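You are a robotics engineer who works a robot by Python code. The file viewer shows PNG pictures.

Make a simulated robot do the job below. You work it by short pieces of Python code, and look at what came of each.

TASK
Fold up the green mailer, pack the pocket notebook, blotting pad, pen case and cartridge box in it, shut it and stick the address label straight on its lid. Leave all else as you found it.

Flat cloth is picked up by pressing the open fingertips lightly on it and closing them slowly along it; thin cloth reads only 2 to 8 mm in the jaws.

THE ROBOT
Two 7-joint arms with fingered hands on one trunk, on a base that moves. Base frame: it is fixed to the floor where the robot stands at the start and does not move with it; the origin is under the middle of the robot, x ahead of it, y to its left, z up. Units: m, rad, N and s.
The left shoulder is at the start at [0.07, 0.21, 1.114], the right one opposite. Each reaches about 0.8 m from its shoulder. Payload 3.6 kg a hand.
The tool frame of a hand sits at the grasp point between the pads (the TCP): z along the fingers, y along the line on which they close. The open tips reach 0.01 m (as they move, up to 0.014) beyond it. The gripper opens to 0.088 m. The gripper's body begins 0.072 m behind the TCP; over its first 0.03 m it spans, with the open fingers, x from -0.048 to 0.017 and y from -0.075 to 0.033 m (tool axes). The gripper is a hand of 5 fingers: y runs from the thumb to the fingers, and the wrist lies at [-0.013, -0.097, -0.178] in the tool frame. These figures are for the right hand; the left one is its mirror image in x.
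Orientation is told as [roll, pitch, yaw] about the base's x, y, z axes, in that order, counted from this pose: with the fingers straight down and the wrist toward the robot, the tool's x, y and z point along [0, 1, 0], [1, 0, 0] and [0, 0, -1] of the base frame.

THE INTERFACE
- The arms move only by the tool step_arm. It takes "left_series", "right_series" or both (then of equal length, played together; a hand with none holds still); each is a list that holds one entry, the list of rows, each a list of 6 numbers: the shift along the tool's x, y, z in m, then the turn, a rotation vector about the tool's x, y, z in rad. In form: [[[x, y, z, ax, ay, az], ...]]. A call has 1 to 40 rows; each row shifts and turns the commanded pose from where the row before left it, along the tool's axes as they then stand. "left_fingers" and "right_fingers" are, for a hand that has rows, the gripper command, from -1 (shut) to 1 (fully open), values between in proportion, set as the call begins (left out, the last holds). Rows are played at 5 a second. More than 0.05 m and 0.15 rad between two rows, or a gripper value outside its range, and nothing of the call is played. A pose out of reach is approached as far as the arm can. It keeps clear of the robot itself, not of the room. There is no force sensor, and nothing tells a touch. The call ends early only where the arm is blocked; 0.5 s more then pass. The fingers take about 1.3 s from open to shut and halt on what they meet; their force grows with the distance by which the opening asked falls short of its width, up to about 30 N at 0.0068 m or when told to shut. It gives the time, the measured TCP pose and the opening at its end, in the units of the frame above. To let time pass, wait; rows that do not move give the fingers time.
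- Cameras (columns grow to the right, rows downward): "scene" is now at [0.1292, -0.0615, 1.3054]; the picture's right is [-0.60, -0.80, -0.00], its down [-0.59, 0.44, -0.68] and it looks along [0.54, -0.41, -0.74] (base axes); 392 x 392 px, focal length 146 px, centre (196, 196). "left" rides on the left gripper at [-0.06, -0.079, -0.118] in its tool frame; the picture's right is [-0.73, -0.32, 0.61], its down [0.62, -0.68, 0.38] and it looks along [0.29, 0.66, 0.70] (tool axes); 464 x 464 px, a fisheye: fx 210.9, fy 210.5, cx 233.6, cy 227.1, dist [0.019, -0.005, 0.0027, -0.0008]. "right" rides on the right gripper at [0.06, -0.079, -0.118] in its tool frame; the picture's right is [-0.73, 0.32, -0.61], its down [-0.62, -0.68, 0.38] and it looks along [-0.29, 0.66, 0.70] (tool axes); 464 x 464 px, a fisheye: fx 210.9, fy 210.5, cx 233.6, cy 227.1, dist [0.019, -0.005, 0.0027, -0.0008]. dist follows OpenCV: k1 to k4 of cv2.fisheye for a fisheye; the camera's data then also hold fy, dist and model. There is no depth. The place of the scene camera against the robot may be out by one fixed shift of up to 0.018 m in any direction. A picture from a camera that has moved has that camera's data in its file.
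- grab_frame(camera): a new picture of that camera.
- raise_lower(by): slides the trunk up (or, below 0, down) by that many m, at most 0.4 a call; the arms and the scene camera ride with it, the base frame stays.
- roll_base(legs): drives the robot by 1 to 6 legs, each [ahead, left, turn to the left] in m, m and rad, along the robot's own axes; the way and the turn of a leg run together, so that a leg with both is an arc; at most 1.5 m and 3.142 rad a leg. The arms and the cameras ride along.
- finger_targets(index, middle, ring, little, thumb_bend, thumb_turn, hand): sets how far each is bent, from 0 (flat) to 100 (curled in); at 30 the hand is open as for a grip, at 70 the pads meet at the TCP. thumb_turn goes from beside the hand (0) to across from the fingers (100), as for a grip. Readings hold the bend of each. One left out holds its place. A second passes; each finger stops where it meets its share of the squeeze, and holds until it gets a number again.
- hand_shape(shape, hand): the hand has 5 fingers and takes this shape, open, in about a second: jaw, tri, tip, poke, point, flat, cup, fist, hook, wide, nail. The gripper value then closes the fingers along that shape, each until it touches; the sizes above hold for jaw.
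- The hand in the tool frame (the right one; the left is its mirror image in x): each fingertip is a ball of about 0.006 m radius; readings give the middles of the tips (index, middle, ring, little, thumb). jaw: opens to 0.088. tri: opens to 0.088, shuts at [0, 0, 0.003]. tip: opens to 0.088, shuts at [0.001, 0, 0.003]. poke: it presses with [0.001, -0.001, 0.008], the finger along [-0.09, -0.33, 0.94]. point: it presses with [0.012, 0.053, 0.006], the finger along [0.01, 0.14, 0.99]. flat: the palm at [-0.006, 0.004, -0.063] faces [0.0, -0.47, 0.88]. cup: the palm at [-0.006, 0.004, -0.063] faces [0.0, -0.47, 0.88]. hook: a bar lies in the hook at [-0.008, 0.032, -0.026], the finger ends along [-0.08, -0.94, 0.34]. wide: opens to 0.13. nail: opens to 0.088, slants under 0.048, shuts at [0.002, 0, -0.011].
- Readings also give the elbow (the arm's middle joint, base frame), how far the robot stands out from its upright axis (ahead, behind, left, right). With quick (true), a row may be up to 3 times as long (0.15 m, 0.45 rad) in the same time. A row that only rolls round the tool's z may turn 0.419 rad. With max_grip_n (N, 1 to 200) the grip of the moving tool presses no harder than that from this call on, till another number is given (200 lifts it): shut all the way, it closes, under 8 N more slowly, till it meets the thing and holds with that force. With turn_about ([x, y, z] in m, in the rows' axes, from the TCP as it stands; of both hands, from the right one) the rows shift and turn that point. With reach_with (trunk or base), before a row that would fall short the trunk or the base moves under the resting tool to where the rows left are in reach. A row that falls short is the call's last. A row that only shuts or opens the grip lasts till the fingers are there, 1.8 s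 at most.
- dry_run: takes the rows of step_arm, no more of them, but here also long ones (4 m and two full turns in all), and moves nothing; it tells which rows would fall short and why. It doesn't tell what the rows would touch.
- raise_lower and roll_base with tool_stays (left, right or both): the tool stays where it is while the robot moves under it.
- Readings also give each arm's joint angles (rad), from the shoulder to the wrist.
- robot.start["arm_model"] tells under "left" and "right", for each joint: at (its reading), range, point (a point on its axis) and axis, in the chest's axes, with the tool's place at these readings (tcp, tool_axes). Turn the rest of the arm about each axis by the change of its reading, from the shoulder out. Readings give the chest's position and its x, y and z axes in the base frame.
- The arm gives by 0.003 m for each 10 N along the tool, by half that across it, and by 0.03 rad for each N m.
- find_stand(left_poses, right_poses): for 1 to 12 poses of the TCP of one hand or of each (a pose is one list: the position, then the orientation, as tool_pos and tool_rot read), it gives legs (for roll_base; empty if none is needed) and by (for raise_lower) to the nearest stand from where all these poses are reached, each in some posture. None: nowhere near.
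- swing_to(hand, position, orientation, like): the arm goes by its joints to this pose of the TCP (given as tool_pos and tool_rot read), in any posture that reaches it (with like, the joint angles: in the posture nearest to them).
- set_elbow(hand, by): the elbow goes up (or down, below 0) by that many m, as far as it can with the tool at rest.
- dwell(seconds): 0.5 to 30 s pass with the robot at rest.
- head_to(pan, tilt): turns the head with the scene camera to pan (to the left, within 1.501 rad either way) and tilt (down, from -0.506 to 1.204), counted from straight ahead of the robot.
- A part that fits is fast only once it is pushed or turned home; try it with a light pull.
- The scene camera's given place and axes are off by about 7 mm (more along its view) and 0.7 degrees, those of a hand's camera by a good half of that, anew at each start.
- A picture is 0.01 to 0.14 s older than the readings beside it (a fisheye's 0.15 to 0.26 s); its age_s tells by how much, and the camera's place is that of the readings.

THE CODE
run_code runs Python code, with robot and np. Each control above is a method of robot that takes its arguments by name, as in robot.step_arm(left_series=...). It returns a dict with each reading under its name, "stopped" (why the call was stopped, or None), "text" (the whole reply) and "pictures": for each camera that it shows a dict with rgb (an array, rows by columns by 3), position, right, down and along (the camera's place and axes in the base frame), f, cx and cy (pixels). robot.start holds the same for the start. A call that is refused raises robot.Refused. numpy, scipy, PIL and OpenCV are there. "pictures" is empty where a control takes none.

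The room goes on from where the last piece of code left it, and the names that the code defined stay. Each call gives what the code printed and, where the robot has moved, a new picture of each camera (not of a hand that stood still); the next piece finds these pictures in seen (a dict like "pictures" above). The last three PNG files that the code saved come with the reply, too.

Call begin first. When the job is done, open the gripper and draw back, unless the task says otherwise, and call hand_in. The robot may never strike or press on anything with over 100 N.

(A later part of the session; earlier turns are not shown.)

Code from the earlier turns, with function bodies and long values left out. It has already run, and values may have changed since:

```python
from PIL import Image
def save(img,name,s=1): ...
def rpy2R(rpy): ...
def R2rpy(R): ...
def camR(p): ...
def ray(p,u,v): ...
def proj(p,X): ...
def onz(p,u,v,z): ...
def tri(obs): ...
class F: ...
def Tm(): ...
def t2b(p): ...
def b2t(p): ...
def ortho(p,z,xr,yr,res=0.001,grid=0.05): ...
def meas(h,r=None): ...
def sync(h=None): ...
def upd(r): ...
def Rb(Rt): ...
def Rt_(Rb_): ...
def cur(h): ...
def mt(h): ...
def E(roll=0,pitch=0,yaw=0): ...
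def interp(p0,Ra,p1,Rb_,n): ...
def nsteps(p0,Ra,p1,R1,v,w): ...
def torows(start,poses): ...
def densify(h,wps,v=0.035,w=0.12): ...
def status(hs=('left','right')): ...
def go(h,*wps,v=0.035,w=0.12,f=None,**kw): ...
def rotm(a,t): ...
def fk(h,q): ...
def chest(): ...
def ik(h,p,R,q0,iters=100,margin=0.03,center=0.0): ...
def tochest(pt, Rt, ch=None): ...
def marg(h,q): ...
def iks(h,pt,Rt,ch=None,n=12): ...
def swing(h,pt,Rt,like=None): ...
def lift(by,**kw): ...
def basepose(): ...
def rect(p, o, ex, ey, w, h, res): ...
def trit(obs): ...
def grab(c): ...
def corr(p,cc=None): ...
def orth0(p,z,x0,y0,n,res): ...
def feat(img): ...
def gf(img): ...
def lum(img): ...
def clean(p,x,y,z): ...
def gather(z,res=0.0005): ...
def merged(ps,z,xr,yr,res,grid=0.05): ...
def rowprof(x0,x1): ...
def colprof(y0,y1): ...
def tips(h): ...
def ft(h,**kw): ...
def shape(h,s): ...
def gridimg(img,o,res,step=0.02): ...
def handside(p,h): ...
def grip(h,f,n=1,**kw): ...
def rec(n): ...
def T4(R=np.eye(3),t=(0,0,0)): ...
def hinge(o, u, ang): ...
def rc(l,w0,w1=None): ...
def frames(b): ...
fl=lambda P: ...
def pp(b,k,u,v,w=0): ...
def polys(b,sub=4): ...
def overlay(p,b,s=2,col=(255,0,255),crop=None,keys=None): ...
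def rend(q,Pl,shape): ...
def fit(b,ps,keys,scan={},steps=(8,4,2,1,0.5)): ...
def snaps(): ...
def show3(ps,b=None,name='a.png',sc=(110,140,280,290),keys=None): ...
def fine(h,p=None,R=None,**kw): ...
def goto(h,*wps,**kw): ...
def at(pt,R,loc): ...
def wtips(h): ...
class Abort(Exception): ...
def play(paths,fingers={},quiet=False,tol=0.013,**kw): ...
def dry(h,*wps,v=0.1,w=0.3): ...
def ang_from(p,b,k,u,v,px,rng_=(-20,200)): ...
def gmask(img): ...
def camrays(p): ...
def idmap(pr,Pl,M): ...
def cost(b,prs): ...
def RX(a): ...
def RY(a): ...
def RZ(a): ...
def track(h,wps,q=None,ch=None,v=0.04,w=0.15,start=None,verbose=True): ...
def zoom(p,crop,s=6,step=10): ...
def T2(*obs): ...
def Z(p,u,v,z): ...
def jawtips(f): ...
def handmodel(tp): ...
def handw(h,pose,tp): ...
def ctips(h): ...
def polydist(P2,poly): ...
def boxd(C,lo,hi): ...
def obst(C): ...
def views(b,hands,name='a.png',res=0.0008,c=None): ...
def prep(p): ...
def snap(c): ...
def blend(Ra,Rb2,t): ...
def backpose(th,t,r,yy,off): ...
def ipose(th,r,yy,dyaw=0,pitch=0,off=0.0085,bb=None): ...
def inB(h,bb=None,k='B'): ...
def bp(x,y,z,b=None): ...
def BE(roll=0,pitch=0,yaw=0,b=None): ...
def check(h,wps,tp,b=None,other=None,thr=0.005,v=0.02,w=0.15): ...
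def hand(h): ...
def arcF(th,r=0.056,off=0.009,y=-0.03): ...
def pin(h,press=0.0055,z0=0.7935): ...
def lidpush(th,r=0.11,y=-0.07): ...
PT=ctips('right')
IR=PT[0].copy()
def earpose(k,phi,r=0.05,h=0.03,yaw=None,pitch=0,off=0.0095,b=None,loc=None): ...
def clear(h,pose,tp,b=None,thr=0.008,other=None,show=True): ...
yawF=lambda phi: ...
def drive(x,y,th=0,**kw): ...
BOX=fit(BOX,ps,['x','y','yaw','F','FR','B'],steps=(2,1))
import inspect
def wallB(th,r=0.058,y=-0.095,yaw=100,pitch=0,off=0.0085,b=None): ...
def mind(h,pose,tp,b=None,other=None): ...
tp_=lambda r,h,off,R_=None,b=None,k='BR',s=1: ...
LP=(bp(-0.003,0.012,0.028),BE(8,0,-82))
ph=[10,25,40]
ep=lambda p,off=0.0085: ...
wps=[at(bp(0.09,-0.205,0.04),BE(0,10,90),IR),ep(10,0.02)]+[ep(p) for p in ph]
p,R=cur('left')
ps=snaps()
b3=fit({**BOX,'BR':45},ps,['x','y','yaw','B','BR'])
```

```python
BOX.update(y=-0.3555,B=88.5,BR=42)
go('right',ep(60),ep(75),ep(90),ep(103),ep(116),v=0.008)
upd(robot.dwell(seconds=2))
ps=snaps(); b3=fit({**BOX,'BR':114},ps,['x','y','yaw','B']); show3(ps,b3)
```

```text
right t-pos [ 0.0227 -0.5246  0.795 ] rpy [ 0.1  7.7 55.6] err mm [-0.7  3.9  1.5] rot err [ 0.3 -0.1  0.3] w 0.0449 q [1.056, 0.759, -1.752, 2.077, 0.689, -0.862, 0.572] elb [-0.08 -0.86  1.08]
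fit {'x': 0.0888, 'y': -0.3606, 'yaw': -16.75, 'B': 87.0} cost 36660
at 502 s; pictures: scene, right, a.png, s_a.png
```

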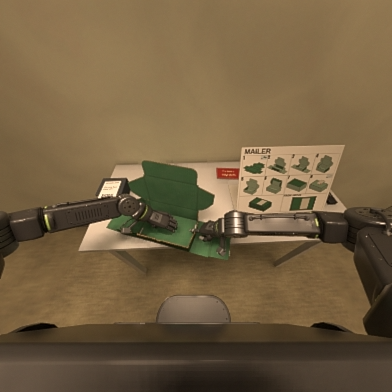

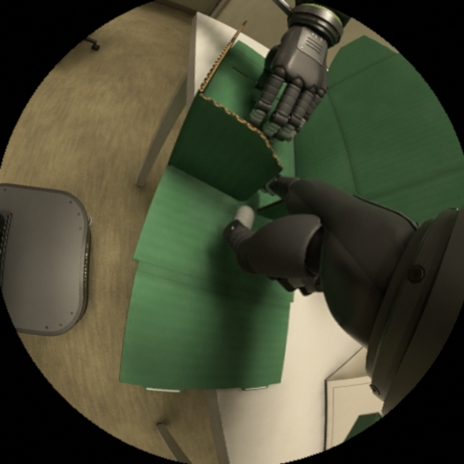

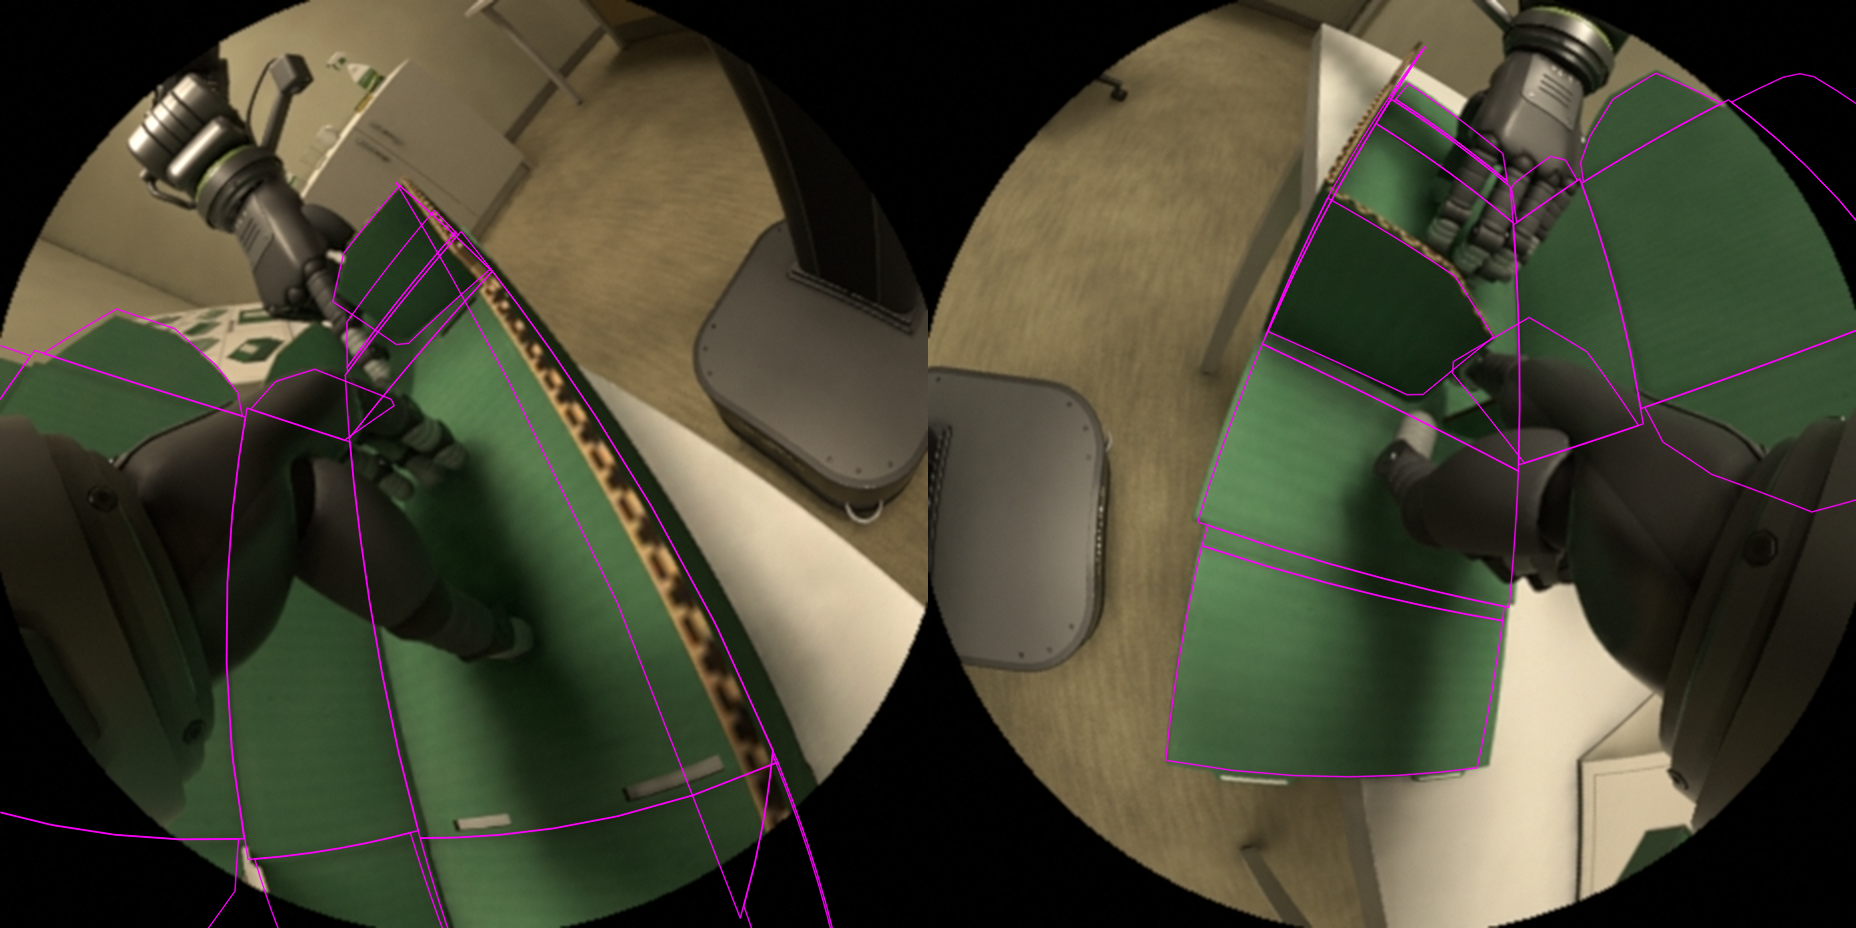

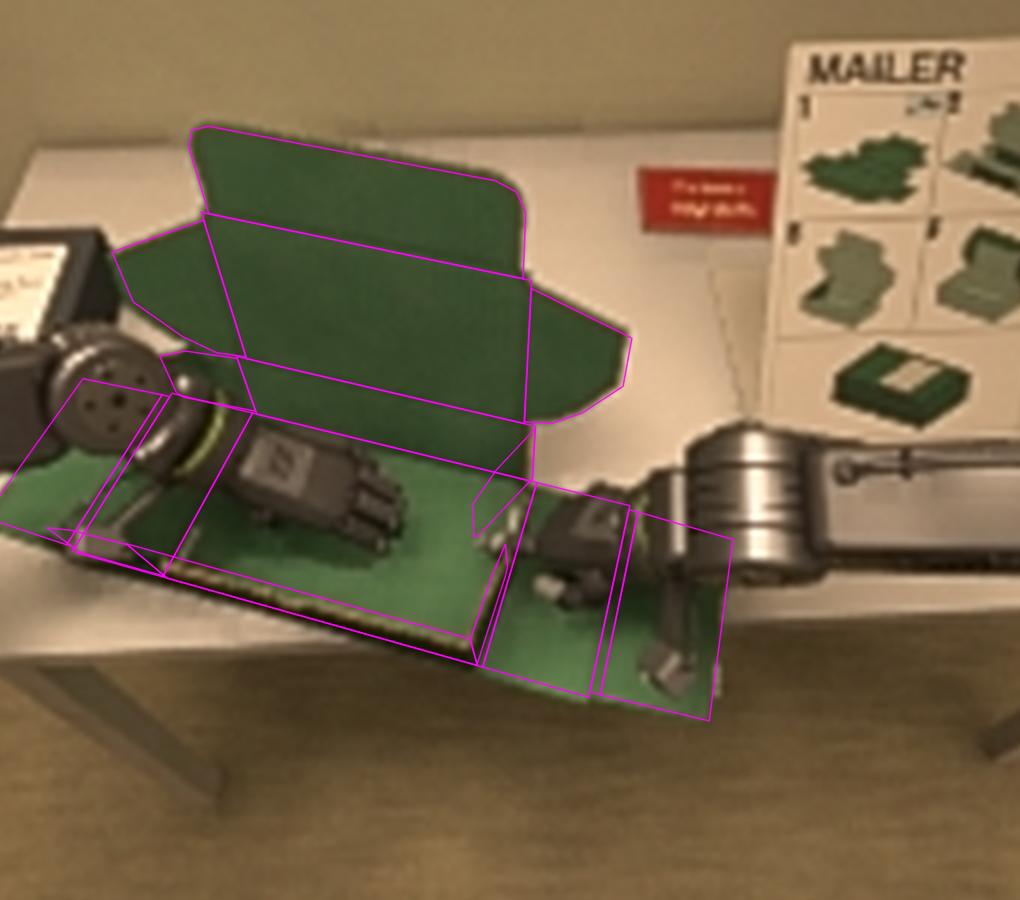

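```python
BOX.update(x=0.087,y=-0.361,yaw=-16.75,B=87,BR=70)
sync('right'); p,R=cur('right'); t0=p+R@IR
print('tip in box',np.linalg.inv(frames(BOX)['base'])@np.r_[t0,1])
go('right',at(bp(0.008,-0.125,0.02),BE(0,8,80),IR),at(bp(0.012,-0.19,0.03),BE(0,8,80),IR),v=0.008)
upd(robot.dwell(seconds=1))
ps=snaps(); b3=fit({**BOX,'BR':60},ps,['x','y','yaw','B','BR']); show3(ps,b3)
Image.fromarray(np.hstack([zoom(ps[2],(190,110,320,240),7),zoom(ps[1],(120,100,250,230),7)])).save('z.png')
```

```text
tip in box [ 0.0041 -0.0976  0.018   1.    ]
right t-pos [ 0.0179 -0.6247  0.8045] rpy [-0.1  7.8 63. ] err mm [ 1.9 -0.3  0.5] rot err [ 0.1 -0.2 -0.2] w 0.04 q [1.189, 1.054, -1.878, 2.121, 0.96, -0.648, 0.136] elb [-0.12 -0.93  1.12]
fit {'x': 0.0858, 'y': -0.3586, 'yaw': -16.15, 'B': 86.0, 'BR': 68.5} cost 24506
at 507 s; pictures: scene, right, a.png, s_a.png, z.png
```

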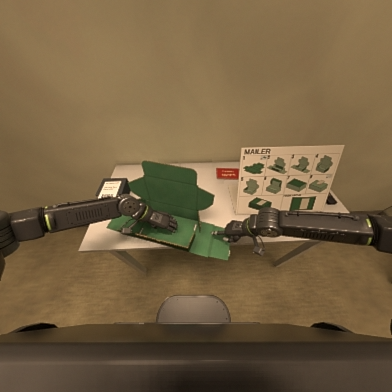

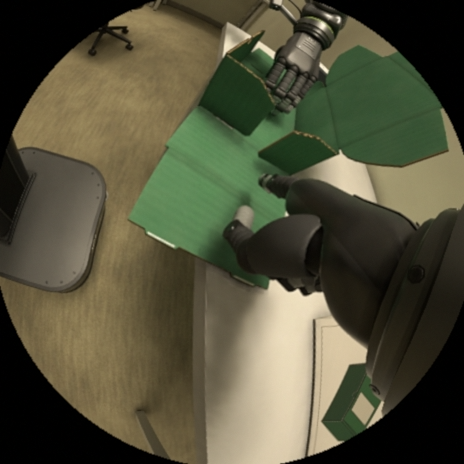

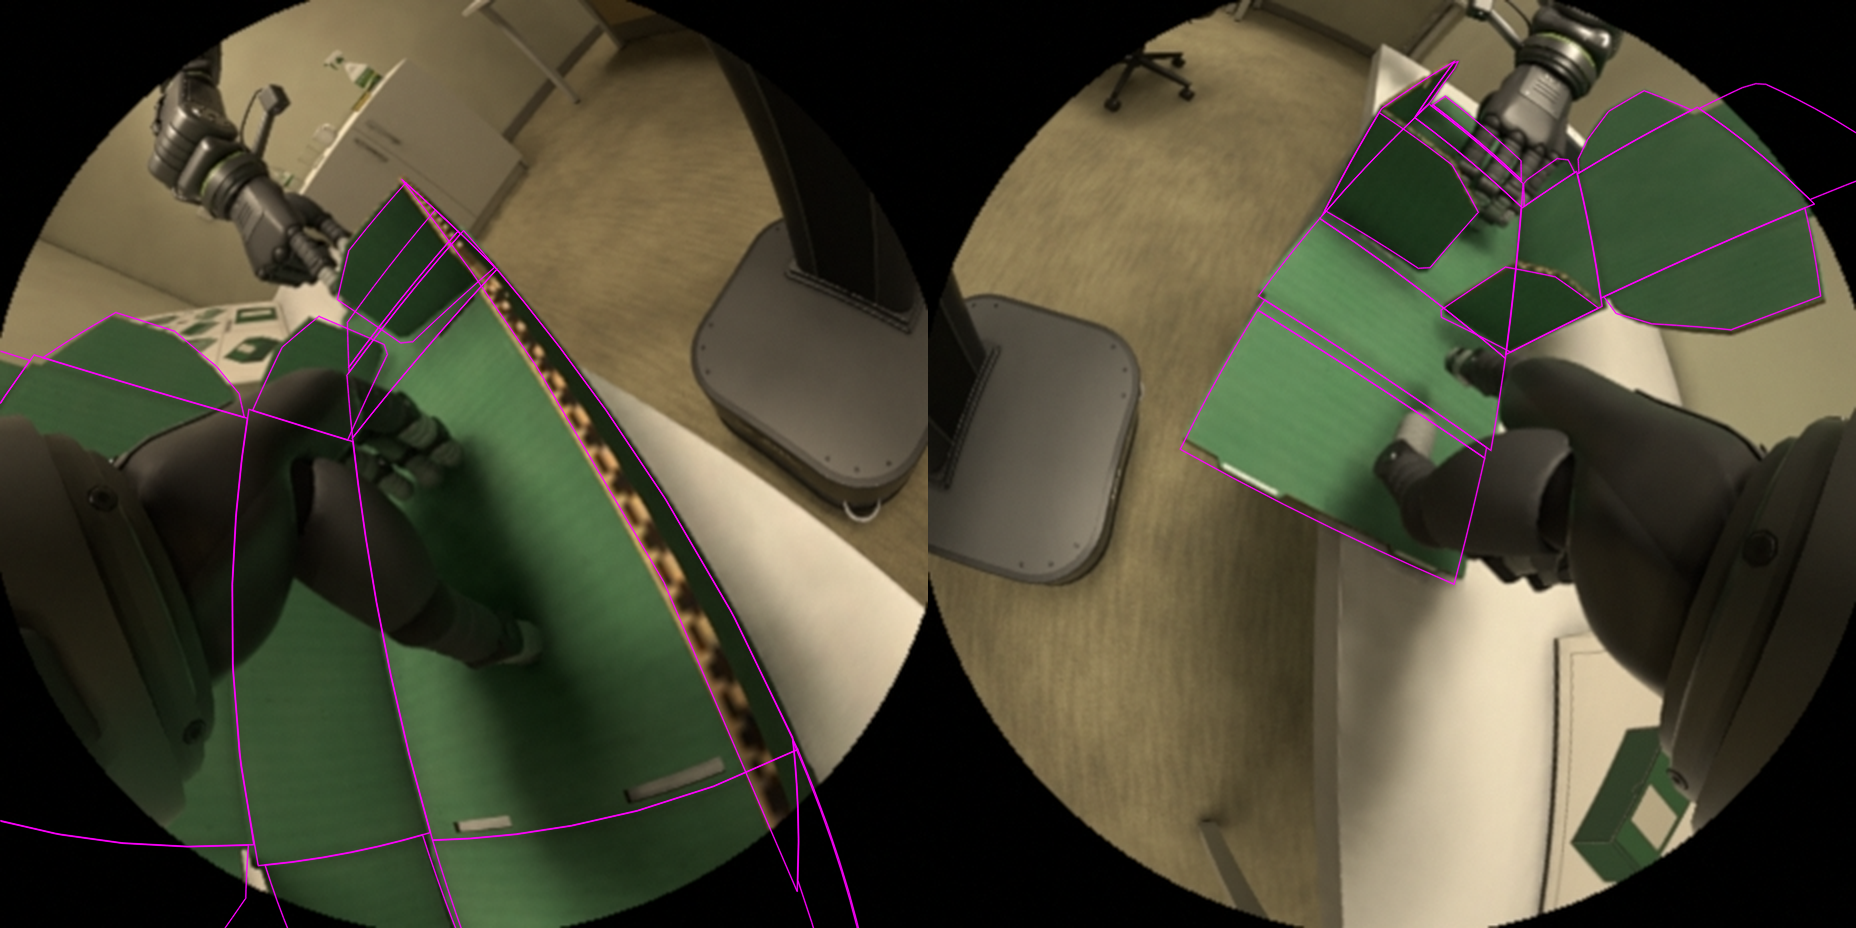

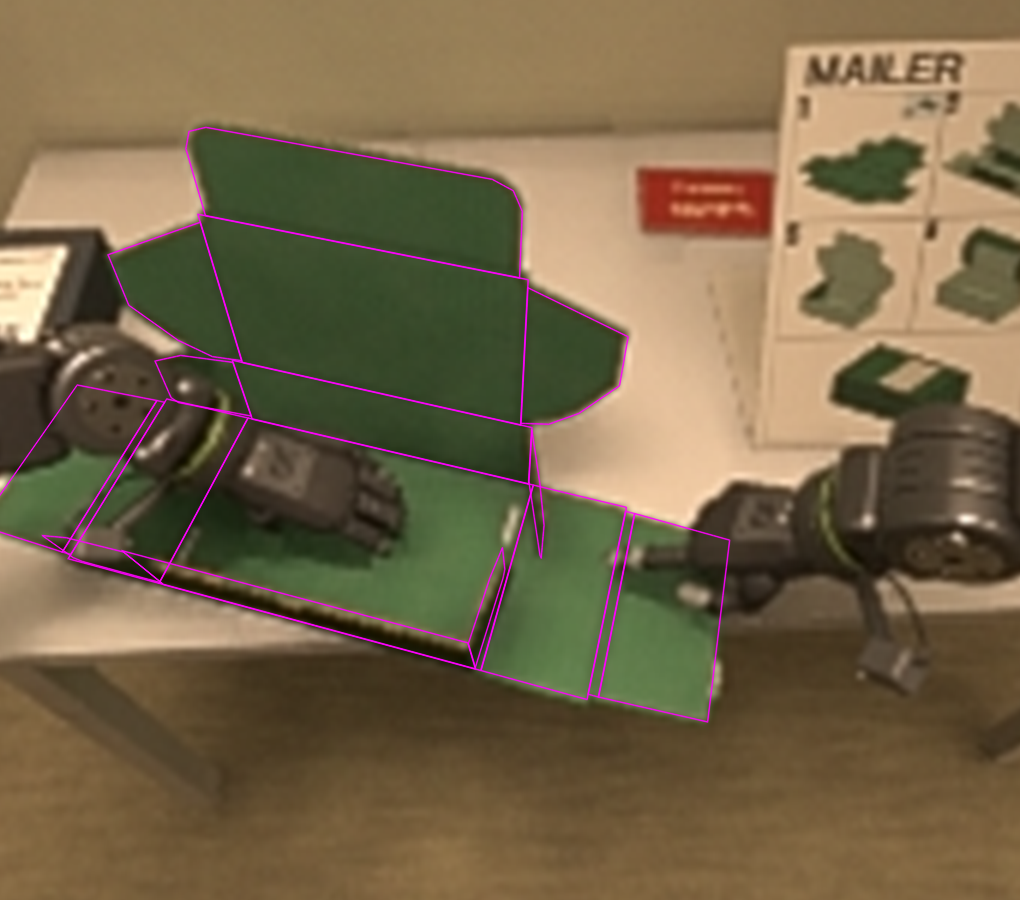

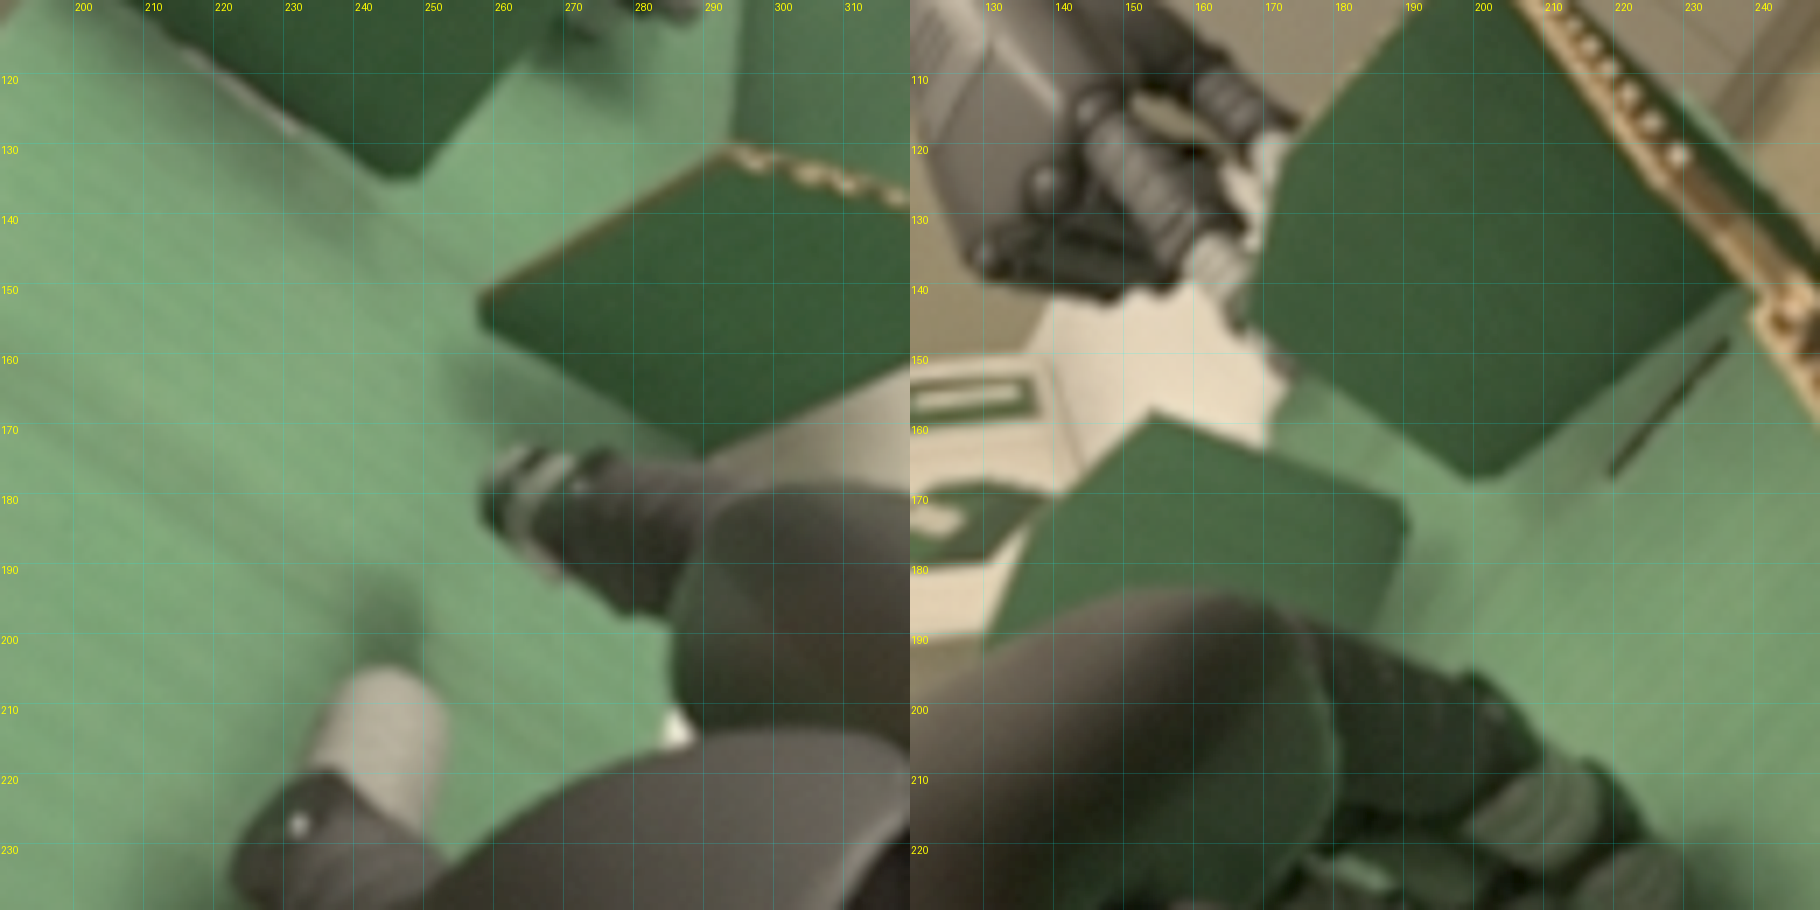

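```python
BOX.update(b3); print(tips('right')[0],IR)
ep=lambda p,off=0.0085: earpose('BR',p,r=0.044,h=0.024,yaw=np.interp(p,[68,90,116],[92,85,72]),pitch=5,off=off)
for p in [68,90,116]: print(p,{k:v for k,v in mind('right',ep(p),PT,{**BOX,'BR':p},other=hand('left')).items() if v<20})
goto('right',ep(68,0.018),v=0.012)
go('right',ep(68),ep(80),ep(92),ep(104),ep(116),v=0.006)
print(tips('right')[0])
upd(robot.dwell(seconds=7))
ps=snaps(); b3=fit({**BOX,'BR':114},ps,['x','y','yaw','B']); show3(ps,b3)
```

```text
[ 0.0097  0.0801 -0.0208] [ 0.0103  0.0802 -0.0193]
68 {'BR': 0, 'R': 18}
90 {'base': 19, 'BR': 0, 'R': 19}
116 {'base': 19, 'BR': 0}
right t-pos [ 0.072  -0.5951  0.796 ] rpy [-0.1  5.2 75.9] err mm [-1.  -0.4 -0.1] rot err [-0.2 -0.   0.1] w 0.04 q [1.281, 0.859, -1.934, 1.85, 1.412, -0.548, -0.386] elb [-0.08 -0.89  1.13]
right t-pos [ 0.0508 -0.54    0.7972] rpy [-0.1  5.2 55.9] err mm [1.5 0.7 0.5] rot err [-0.2  0.   0.1] w 0.0328 q [1.096, 0.792, -1.775, 2.011, 0.744, -0.74, 0.497] elb [-0.07 -0.87  1.09]
[ 0.0105  0.0726 -0.0117]
fit {'x': 0.0849, 'y': -0.361, 'yaw': -16.15, 'B': 78.5} cost 33608
at 520 s; pictures: scene, right, a.png, s_a.png
```

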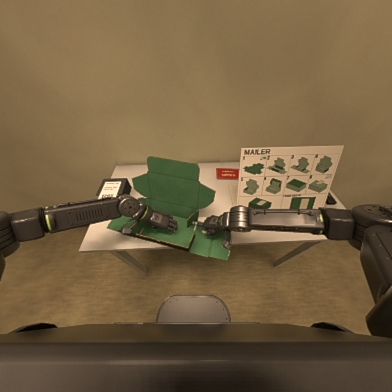

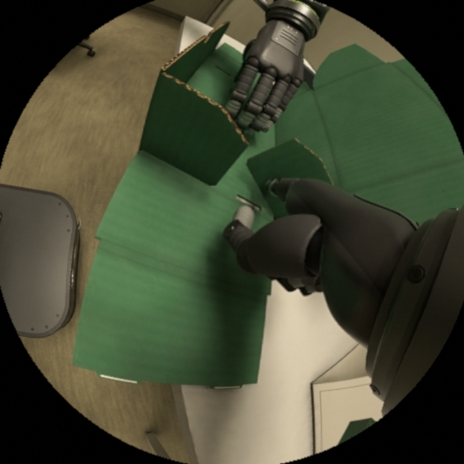

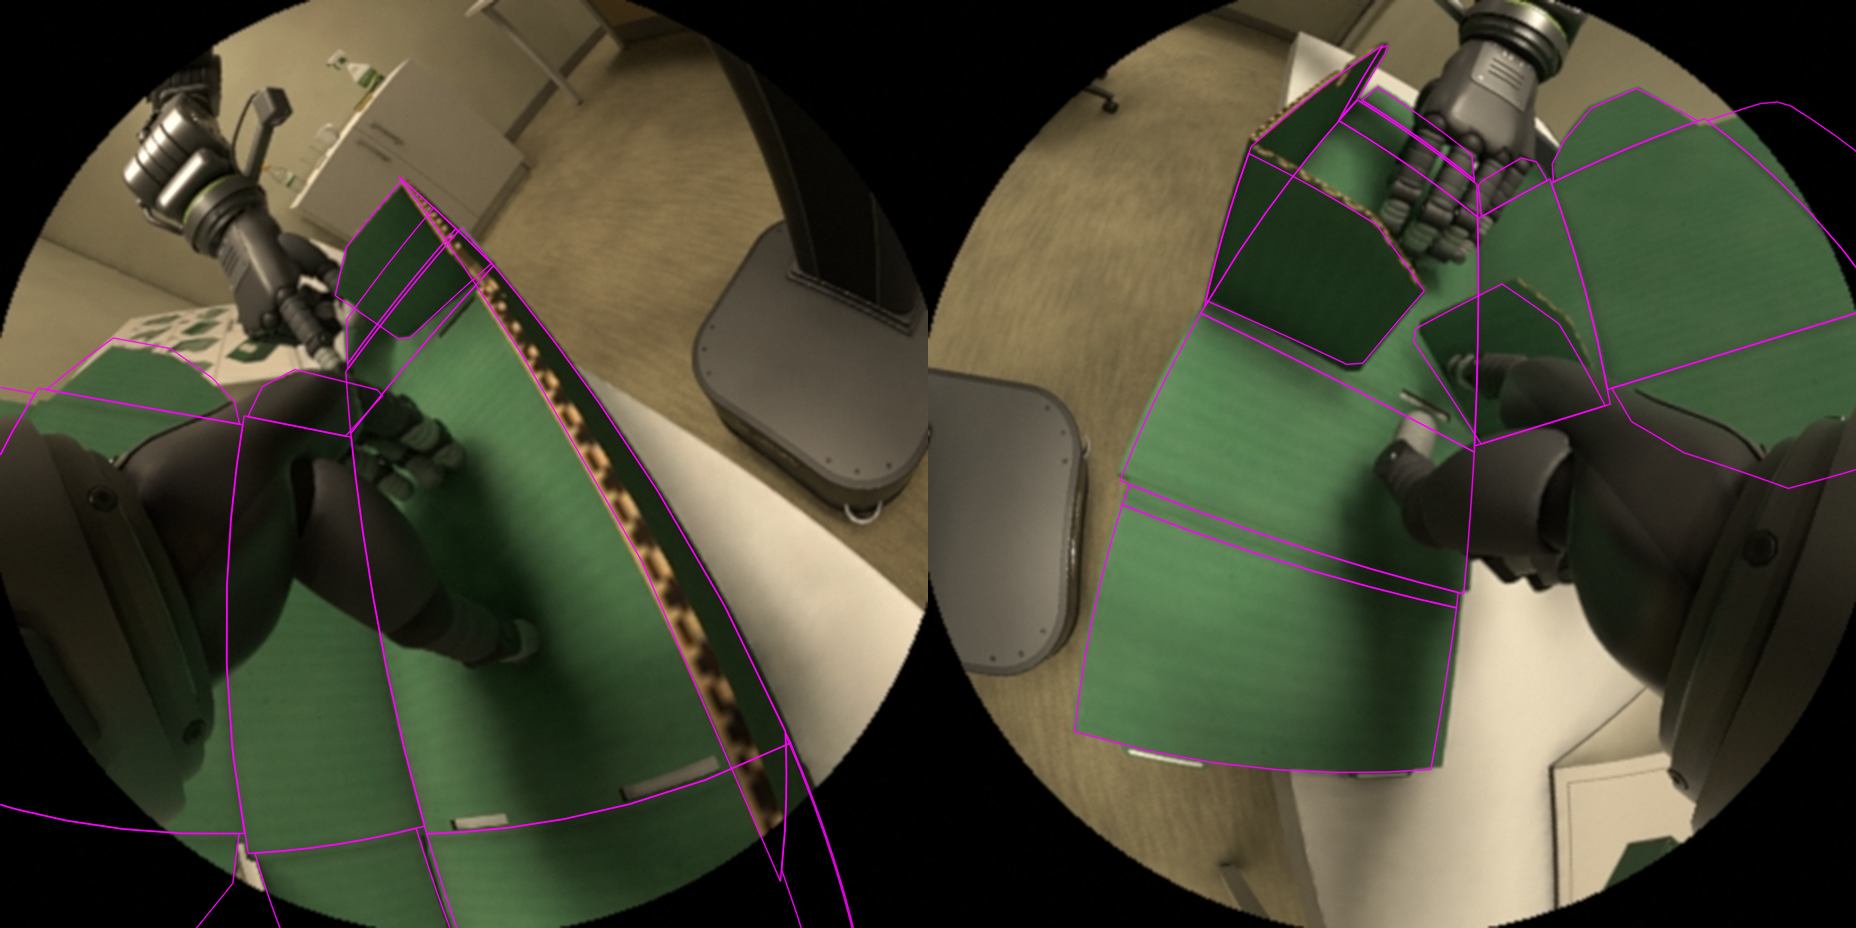

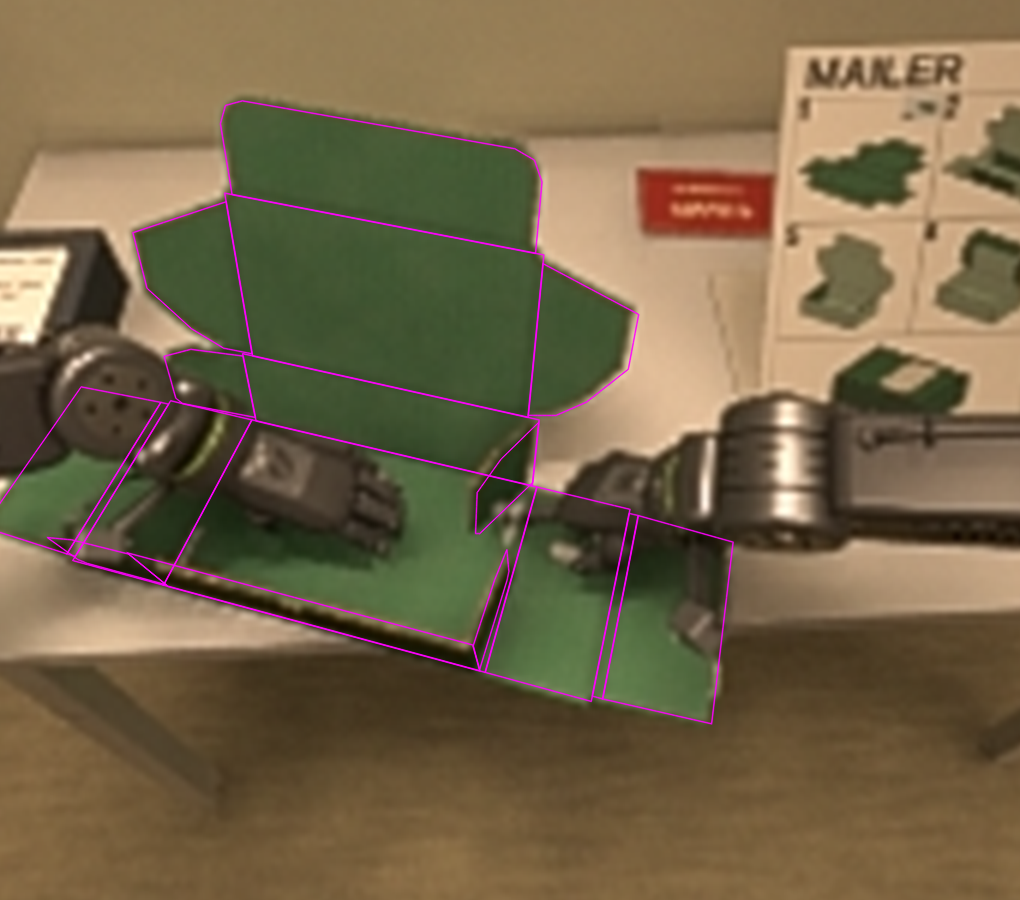

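```python
upd(robot.dwell(seconds=2))
go('right',ep(104),ep(92),ep(82),at(bp(0.028,-0.18,0.035),BE(0,5,85),IR),v=0.008)
upd(robot.dwell(seconds=1))
ps=snaps(); b3=fit({**BOX,'BR':88,'B':82},ps,['x','y','yaw','B','BR']); show3(ps,b3)
```

```text
right t-pos [ 0.0425 -0.6176  0.8042] rpy [ 0.   5.  69.1] err mm [-0.3  1.4 -0.6] rot err [-0.   0.   0.2] w 0.0402 q [1.293, 0.993, -1.972, 2.011, 1.189, -0.529, -0.119] elb [-0.11 -0.91  1.14]
fit {'x': 0.0861, 'y': -0.3562, 'yaw': -16.15, 'B': 78.0, 'BR': 96.0} cost 25831
at 527 s; pictures: scene, right, a.png, s_a.png
```

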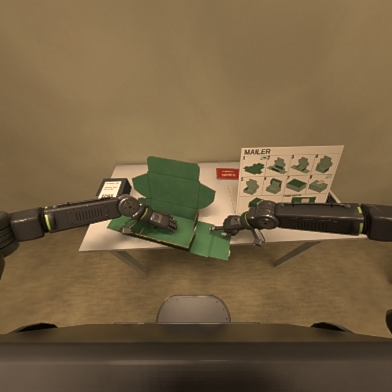

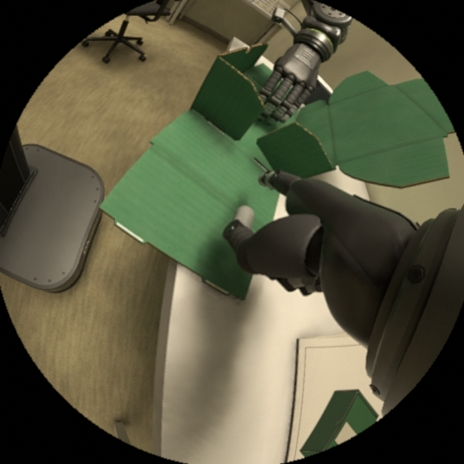

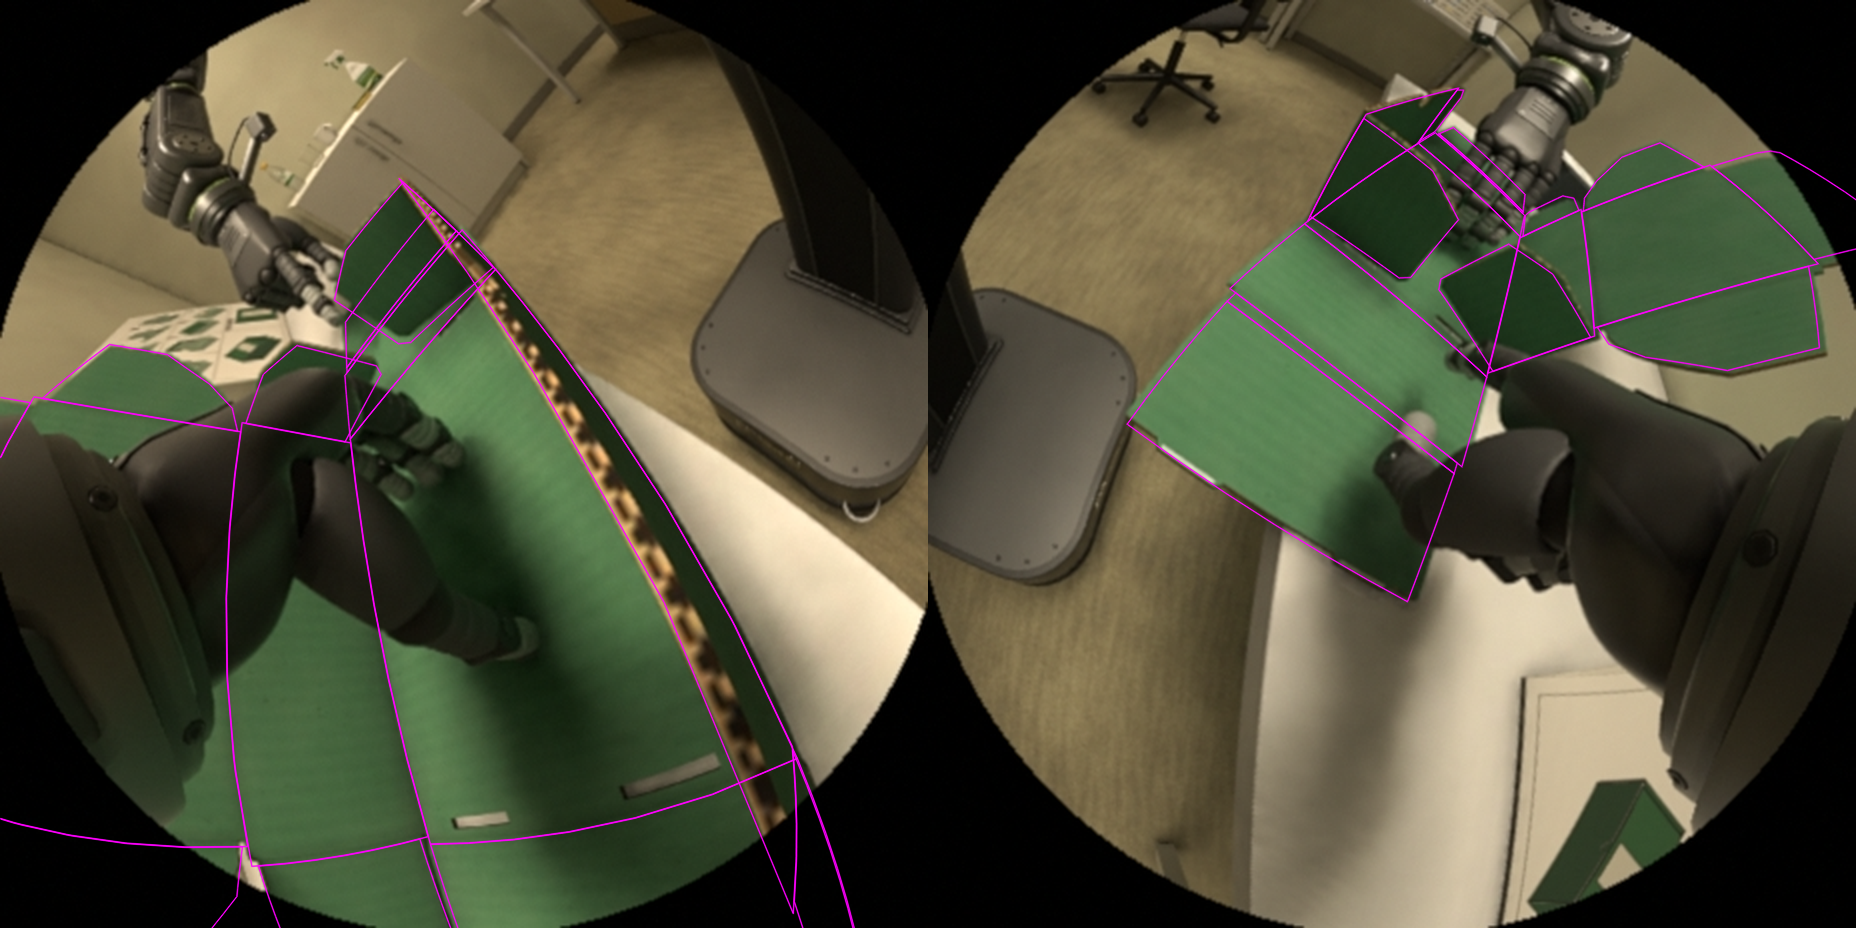

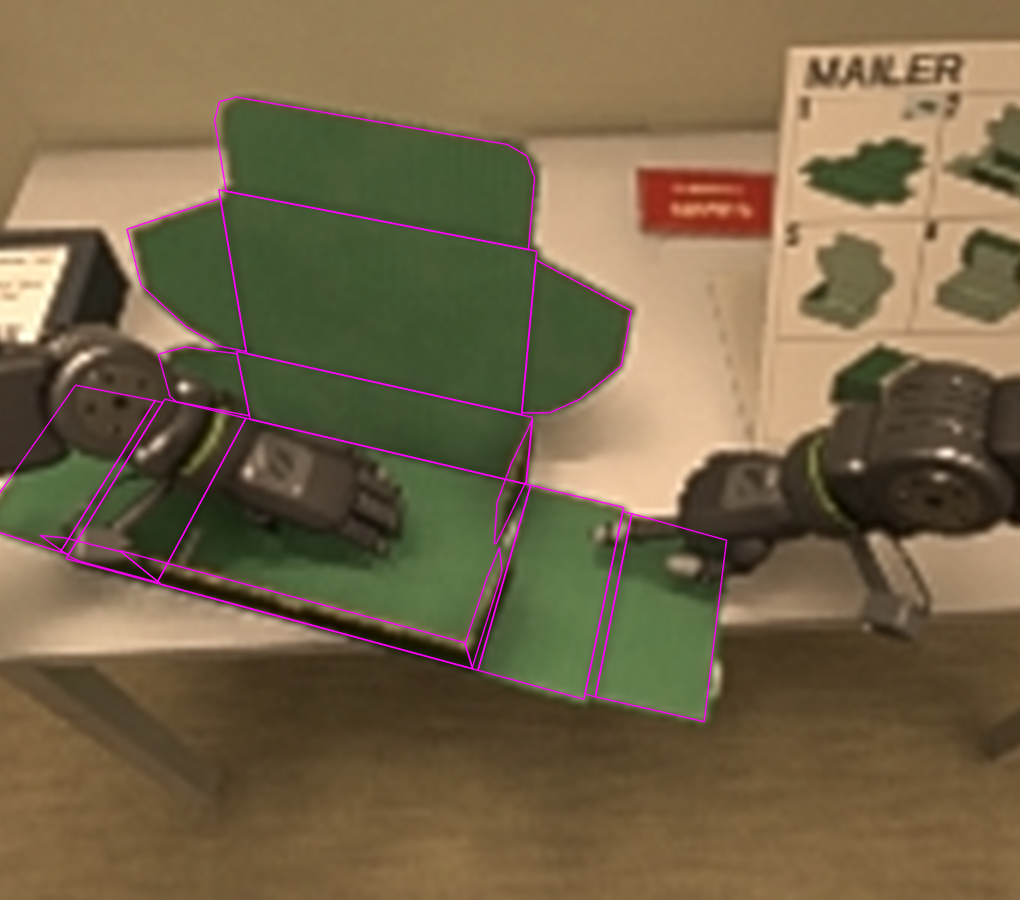

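```python
BOX.update(x=0.0860,y=-0.3580,yaw=-16.15,B=78,BR=96,lid=-1)
def wallF(th,r=0.055,y=-0.09,yaw=50,pitch=0,off=0.0085,b=None,loc=None):
    b=b or BOX
    return at(pp({**b,'F':th},'F',r,-y,-off),BE(0,pitch,yaw,b),IR if loc is None else loc)
for yaw in (90,100,110):
  for pitch in (-10,0):
    for B_ in (78,90):
        w=wallB(B_,r=0.048,y=-0.103,yaw=yaw,pitch=pitch); print(yaw,pitch,B_,{k:v for k,v in mind('right',w,PT,{**BOX,'B':B_}).items() if v<30})
wps=[at(bp(0.10,-0.16,0.047),BE(0,-5,100),IR),wallB(66,r=0.048,y=-0.103,yaw=100,pitch=-5)]
check('right',wps,PT,BOX,other=hand('left'),thr=0.03); track('right',wps)
```

```text
90 -10 78 {'B': -3, 'BR': -3, 'lid': 7, 'DR': 1}
90 -10 90 {'B': -1, 'BR': 0, 'lid': 8, 'DR': 3}
90 0 78 {'B': -4, 'BR': -4, 'lid': 3, 'DR': -4}
90 0 90 {'B': -1, 'BR': 0, 'lid': 5, 'DR': 0}
100 -10 78 {'card': 26, 'B': -1, 'BR': -1, 'lid': 7, 'DR': 3}
100 -10 90 {'B': 0, 'BR': 2, 'lid': 9, 'DR': 7}
100 0 78 {'B': -2, 'BR': -2, 'lid': 4, 'DR': -2}
100 0 90 {'B': 0, 'BR': 2, 'lid': 7, 'DR': 4}
110 -10 78 {'card': 5, 'B': 0, 'BR': 1, 'lid': 8, 'DR': 5}
110 -10 90 {'card': 15, 'B': 0, 'BR': 3, 'lid': 10, 'DR': 10}
110 0 78 {'card': 26, 'B': -1, 'BR': 0, 'lid': 5, 'DR': 1}
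110 0 90 {'B': 0, 'BR': 3, 'lid': 8, 'DR': 7}
right check: R@0: index_tip 30 | card@6: flange 22 | B@7: index 8, index_tip 10 | BR@7: index 9, index_tip 14 | DR@7: index 10, palm 16, index_tip 27, middle 28 | lid@7: index 14, index_tip 25
0 ok [ 1.11  0.83 -1.63  1.47  2.05 -0.74 -1.25] margin 0.68
1 ok [ 1.07  0.68 -1.56  1.4   1.93 -0.73 -1.12] margin 0.68
at 527 s; pictures: none, as the robot has not moved
```

```python
kw=dict(r=0.047,y=-0.102,yaw=100,pitch=-7)
w0=at(bp(0.10,-0.16,0.047),BE(0,-7,98),IR)
goto('right',w0,wallB(66,**kw),v=0.02)
go('right',wallB(78,**kw),wallB(92,**kw),v=0.005); print(tips('right')[0])
upd(robot.dwell(seconds=1.5))
go('right',wallB(76,**kw),w0,v=0.012,quiet=True)
wps=[at(bp(0.03,-0.19,0.05),BE(0,0,80),IR),at(bp(-0.105,-0.16,0.055),BE(0,0,55),IR),wallF(68,yaw=50)]
check('right',wps,PT,{**BOX,'B':88},other=hand('left'),thr=0.015); track('right',wps)
goto('right',*wps,v=0.025)
ps=snaps(); b3=fit({**BOX,'B':87},ps,['x','y','yaw','B','BR','F','FR']); show3(ps,b3)
```

```text
right t-pos [ 0.1542 -0.5607  0.7928] rpy [ 0.2 -6.9 83.7] err mm [-0.8  0.8  0.3] rot err [-0.1  0.2 -0.2] w 0.0402 q [1.147, 0.679, -1.705, 1.398, 2.094, -0.651, -1.215] elb [-0.05 -0.84  1.09]
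right t-pos [ 0.1352 -0.5557  0.8011] rpy [ 0.2 -6.9 83.5] err mm [-0.6  0.3  0.8] rot err [-0.1  0.2 -0.3] w 0.0401 q [1.171, 0.723, -1.742, 1.515, 2.033, -0.6, -1.122] elb [-0.06 -0.85  1.1 ]
[ 0.0087  0.0812 -0.0209]
right check: clear
0 ok [ 1.18  1.11 -1.86  2.07  1.11 -0.47 -0.07] margin 0.45
1 FAIL [ 0.57  0.93 -1.72  2.48 -0.1  -1.15  1.07] margin 0.03
2 ok [ 0.16  0.59 -1.29  2.4  -0.13 -1.38  0.78] margin 0.03
['right hand out of reach, approached as far as the arm can: row 12 (row 12: joint 4 at its end (1 is at the shoulder); short by 0.023 m and 0.052 rad)', "right joints allow a turn about the tool's z of: [0.0, -1.222]"]
right t-pos [-0.0952 -0.5508  0.8177] rpy [ 0.   0.5 42.2] err mm [  1.7 -81.2   7.2] rot err [-0.3  0.4  8.4] w 0.0406 q [0.705, 0.997, -1.756, 2.512, 0.01, -1.08, 1.025] elb [-0.17 -0.91  1.05]
Traceback (most recent call last):
  File "code87", line 9, in <module>
    goto('right',*wps,v=0.025)
    ~~~~^^^^^^^^^^^^^^^^^^^^^^
  File "code21", line 9, in goto
    kw['quiet']=True; sync(h); r=go(h,*wps,**kw)
                                 ~~^^^^^^^^^^^^^
  File "code4", line 59, in go
    return play({h:densify(h,wps,v,w)},{} if f is None else {h:f},**kw)
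  File "code23", line 20, in play
    raise Abort('move did not arrive')
Abort: move did not arrive
at 538 s; pictures: scene, right
```

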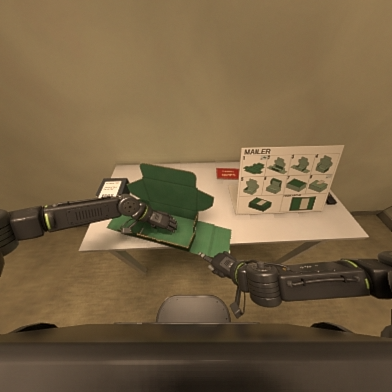

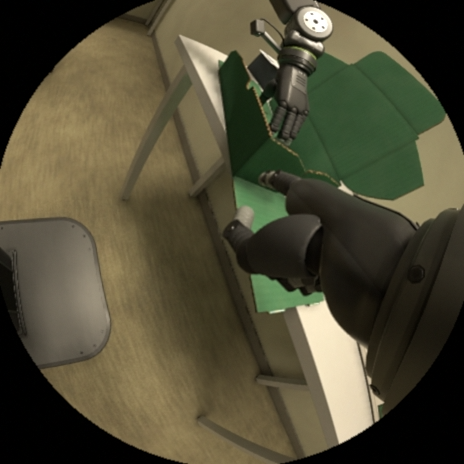

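```python
ps=snaps(); b3=fit({**BOX,'B':87},ps,['x','y','yaw','B','BR']); show3(ps,b3)
BOX.update(B=b3['B'],BR=b3['BR'])
def side(k,a,th,b=None):
    return {**(b or BOX),k:a,k+'s':th/2,k+'i':th/2}
def sidepose(k,a,th,u=0.04,x=-0.04,yaw=60,pitch=-31,off=0.0085,loc=None,b=None):
    s=1 if k=='R' else -1
    return at(pp(side(k,a,th,b),k+'i',u,s*x,-off),BE(0,pitch,s*yaw,b),(IR if k=='R' else IR*[-1,1,1]) if loc is None else loc)
seqA=[(0,0,-31,50,-0.045),(15,8,-31,55,-0.045),(30,14,-28,60,-0.04),(50,14,-25,65,-0.035),(70,14,-20,70,-0.03),(90,14,-15,75,-0.025),(90,45,-10,80,-0.02),(90,70,0,85,-0.02),(90,95,10,90,-0.02),(90,115,20,90,-0.02),(90,135,35,90,-0.02)]
LP=(bp(-0.003,0.052,0.0105),BE(8,-1.5,-82))
wA=[sidepose('R',a,th,pitch=p,yaw=y,x=x) for a,th,p,y,x in seqA]
for (a,th,p,y,x),w in zip(seqA,wA): print(a,th,{k:v for k,v in mind('right',w,PT,side('R',a,th),other=('left',LP,ctips('left'))).items() if v<15})
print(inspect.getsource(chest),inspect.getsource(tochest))
```

```text
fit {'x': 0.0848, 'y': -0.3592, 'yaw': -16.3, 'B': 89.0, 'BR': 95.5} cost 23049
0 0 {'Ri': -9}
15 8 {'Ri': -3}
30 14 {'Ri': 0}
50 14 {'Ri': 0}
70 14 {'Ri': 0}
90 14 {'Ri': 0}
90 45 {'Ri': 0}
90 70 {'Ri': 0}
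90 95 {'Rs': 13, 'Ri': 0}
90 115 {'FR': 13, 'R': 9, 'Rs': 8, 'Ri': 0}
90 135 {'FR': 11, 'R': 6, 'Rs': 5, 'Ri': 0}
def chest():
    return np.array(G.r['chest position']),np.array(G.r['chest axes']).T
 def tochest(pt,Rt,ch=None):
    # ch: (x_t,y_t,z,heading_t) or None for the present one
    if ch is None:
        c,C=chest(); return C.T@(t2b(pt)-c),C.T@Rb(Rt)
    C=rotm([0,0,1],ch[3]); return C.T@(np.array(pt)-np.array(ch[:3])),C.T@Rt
at 538 s; pictures: a.png, s_a.png
```

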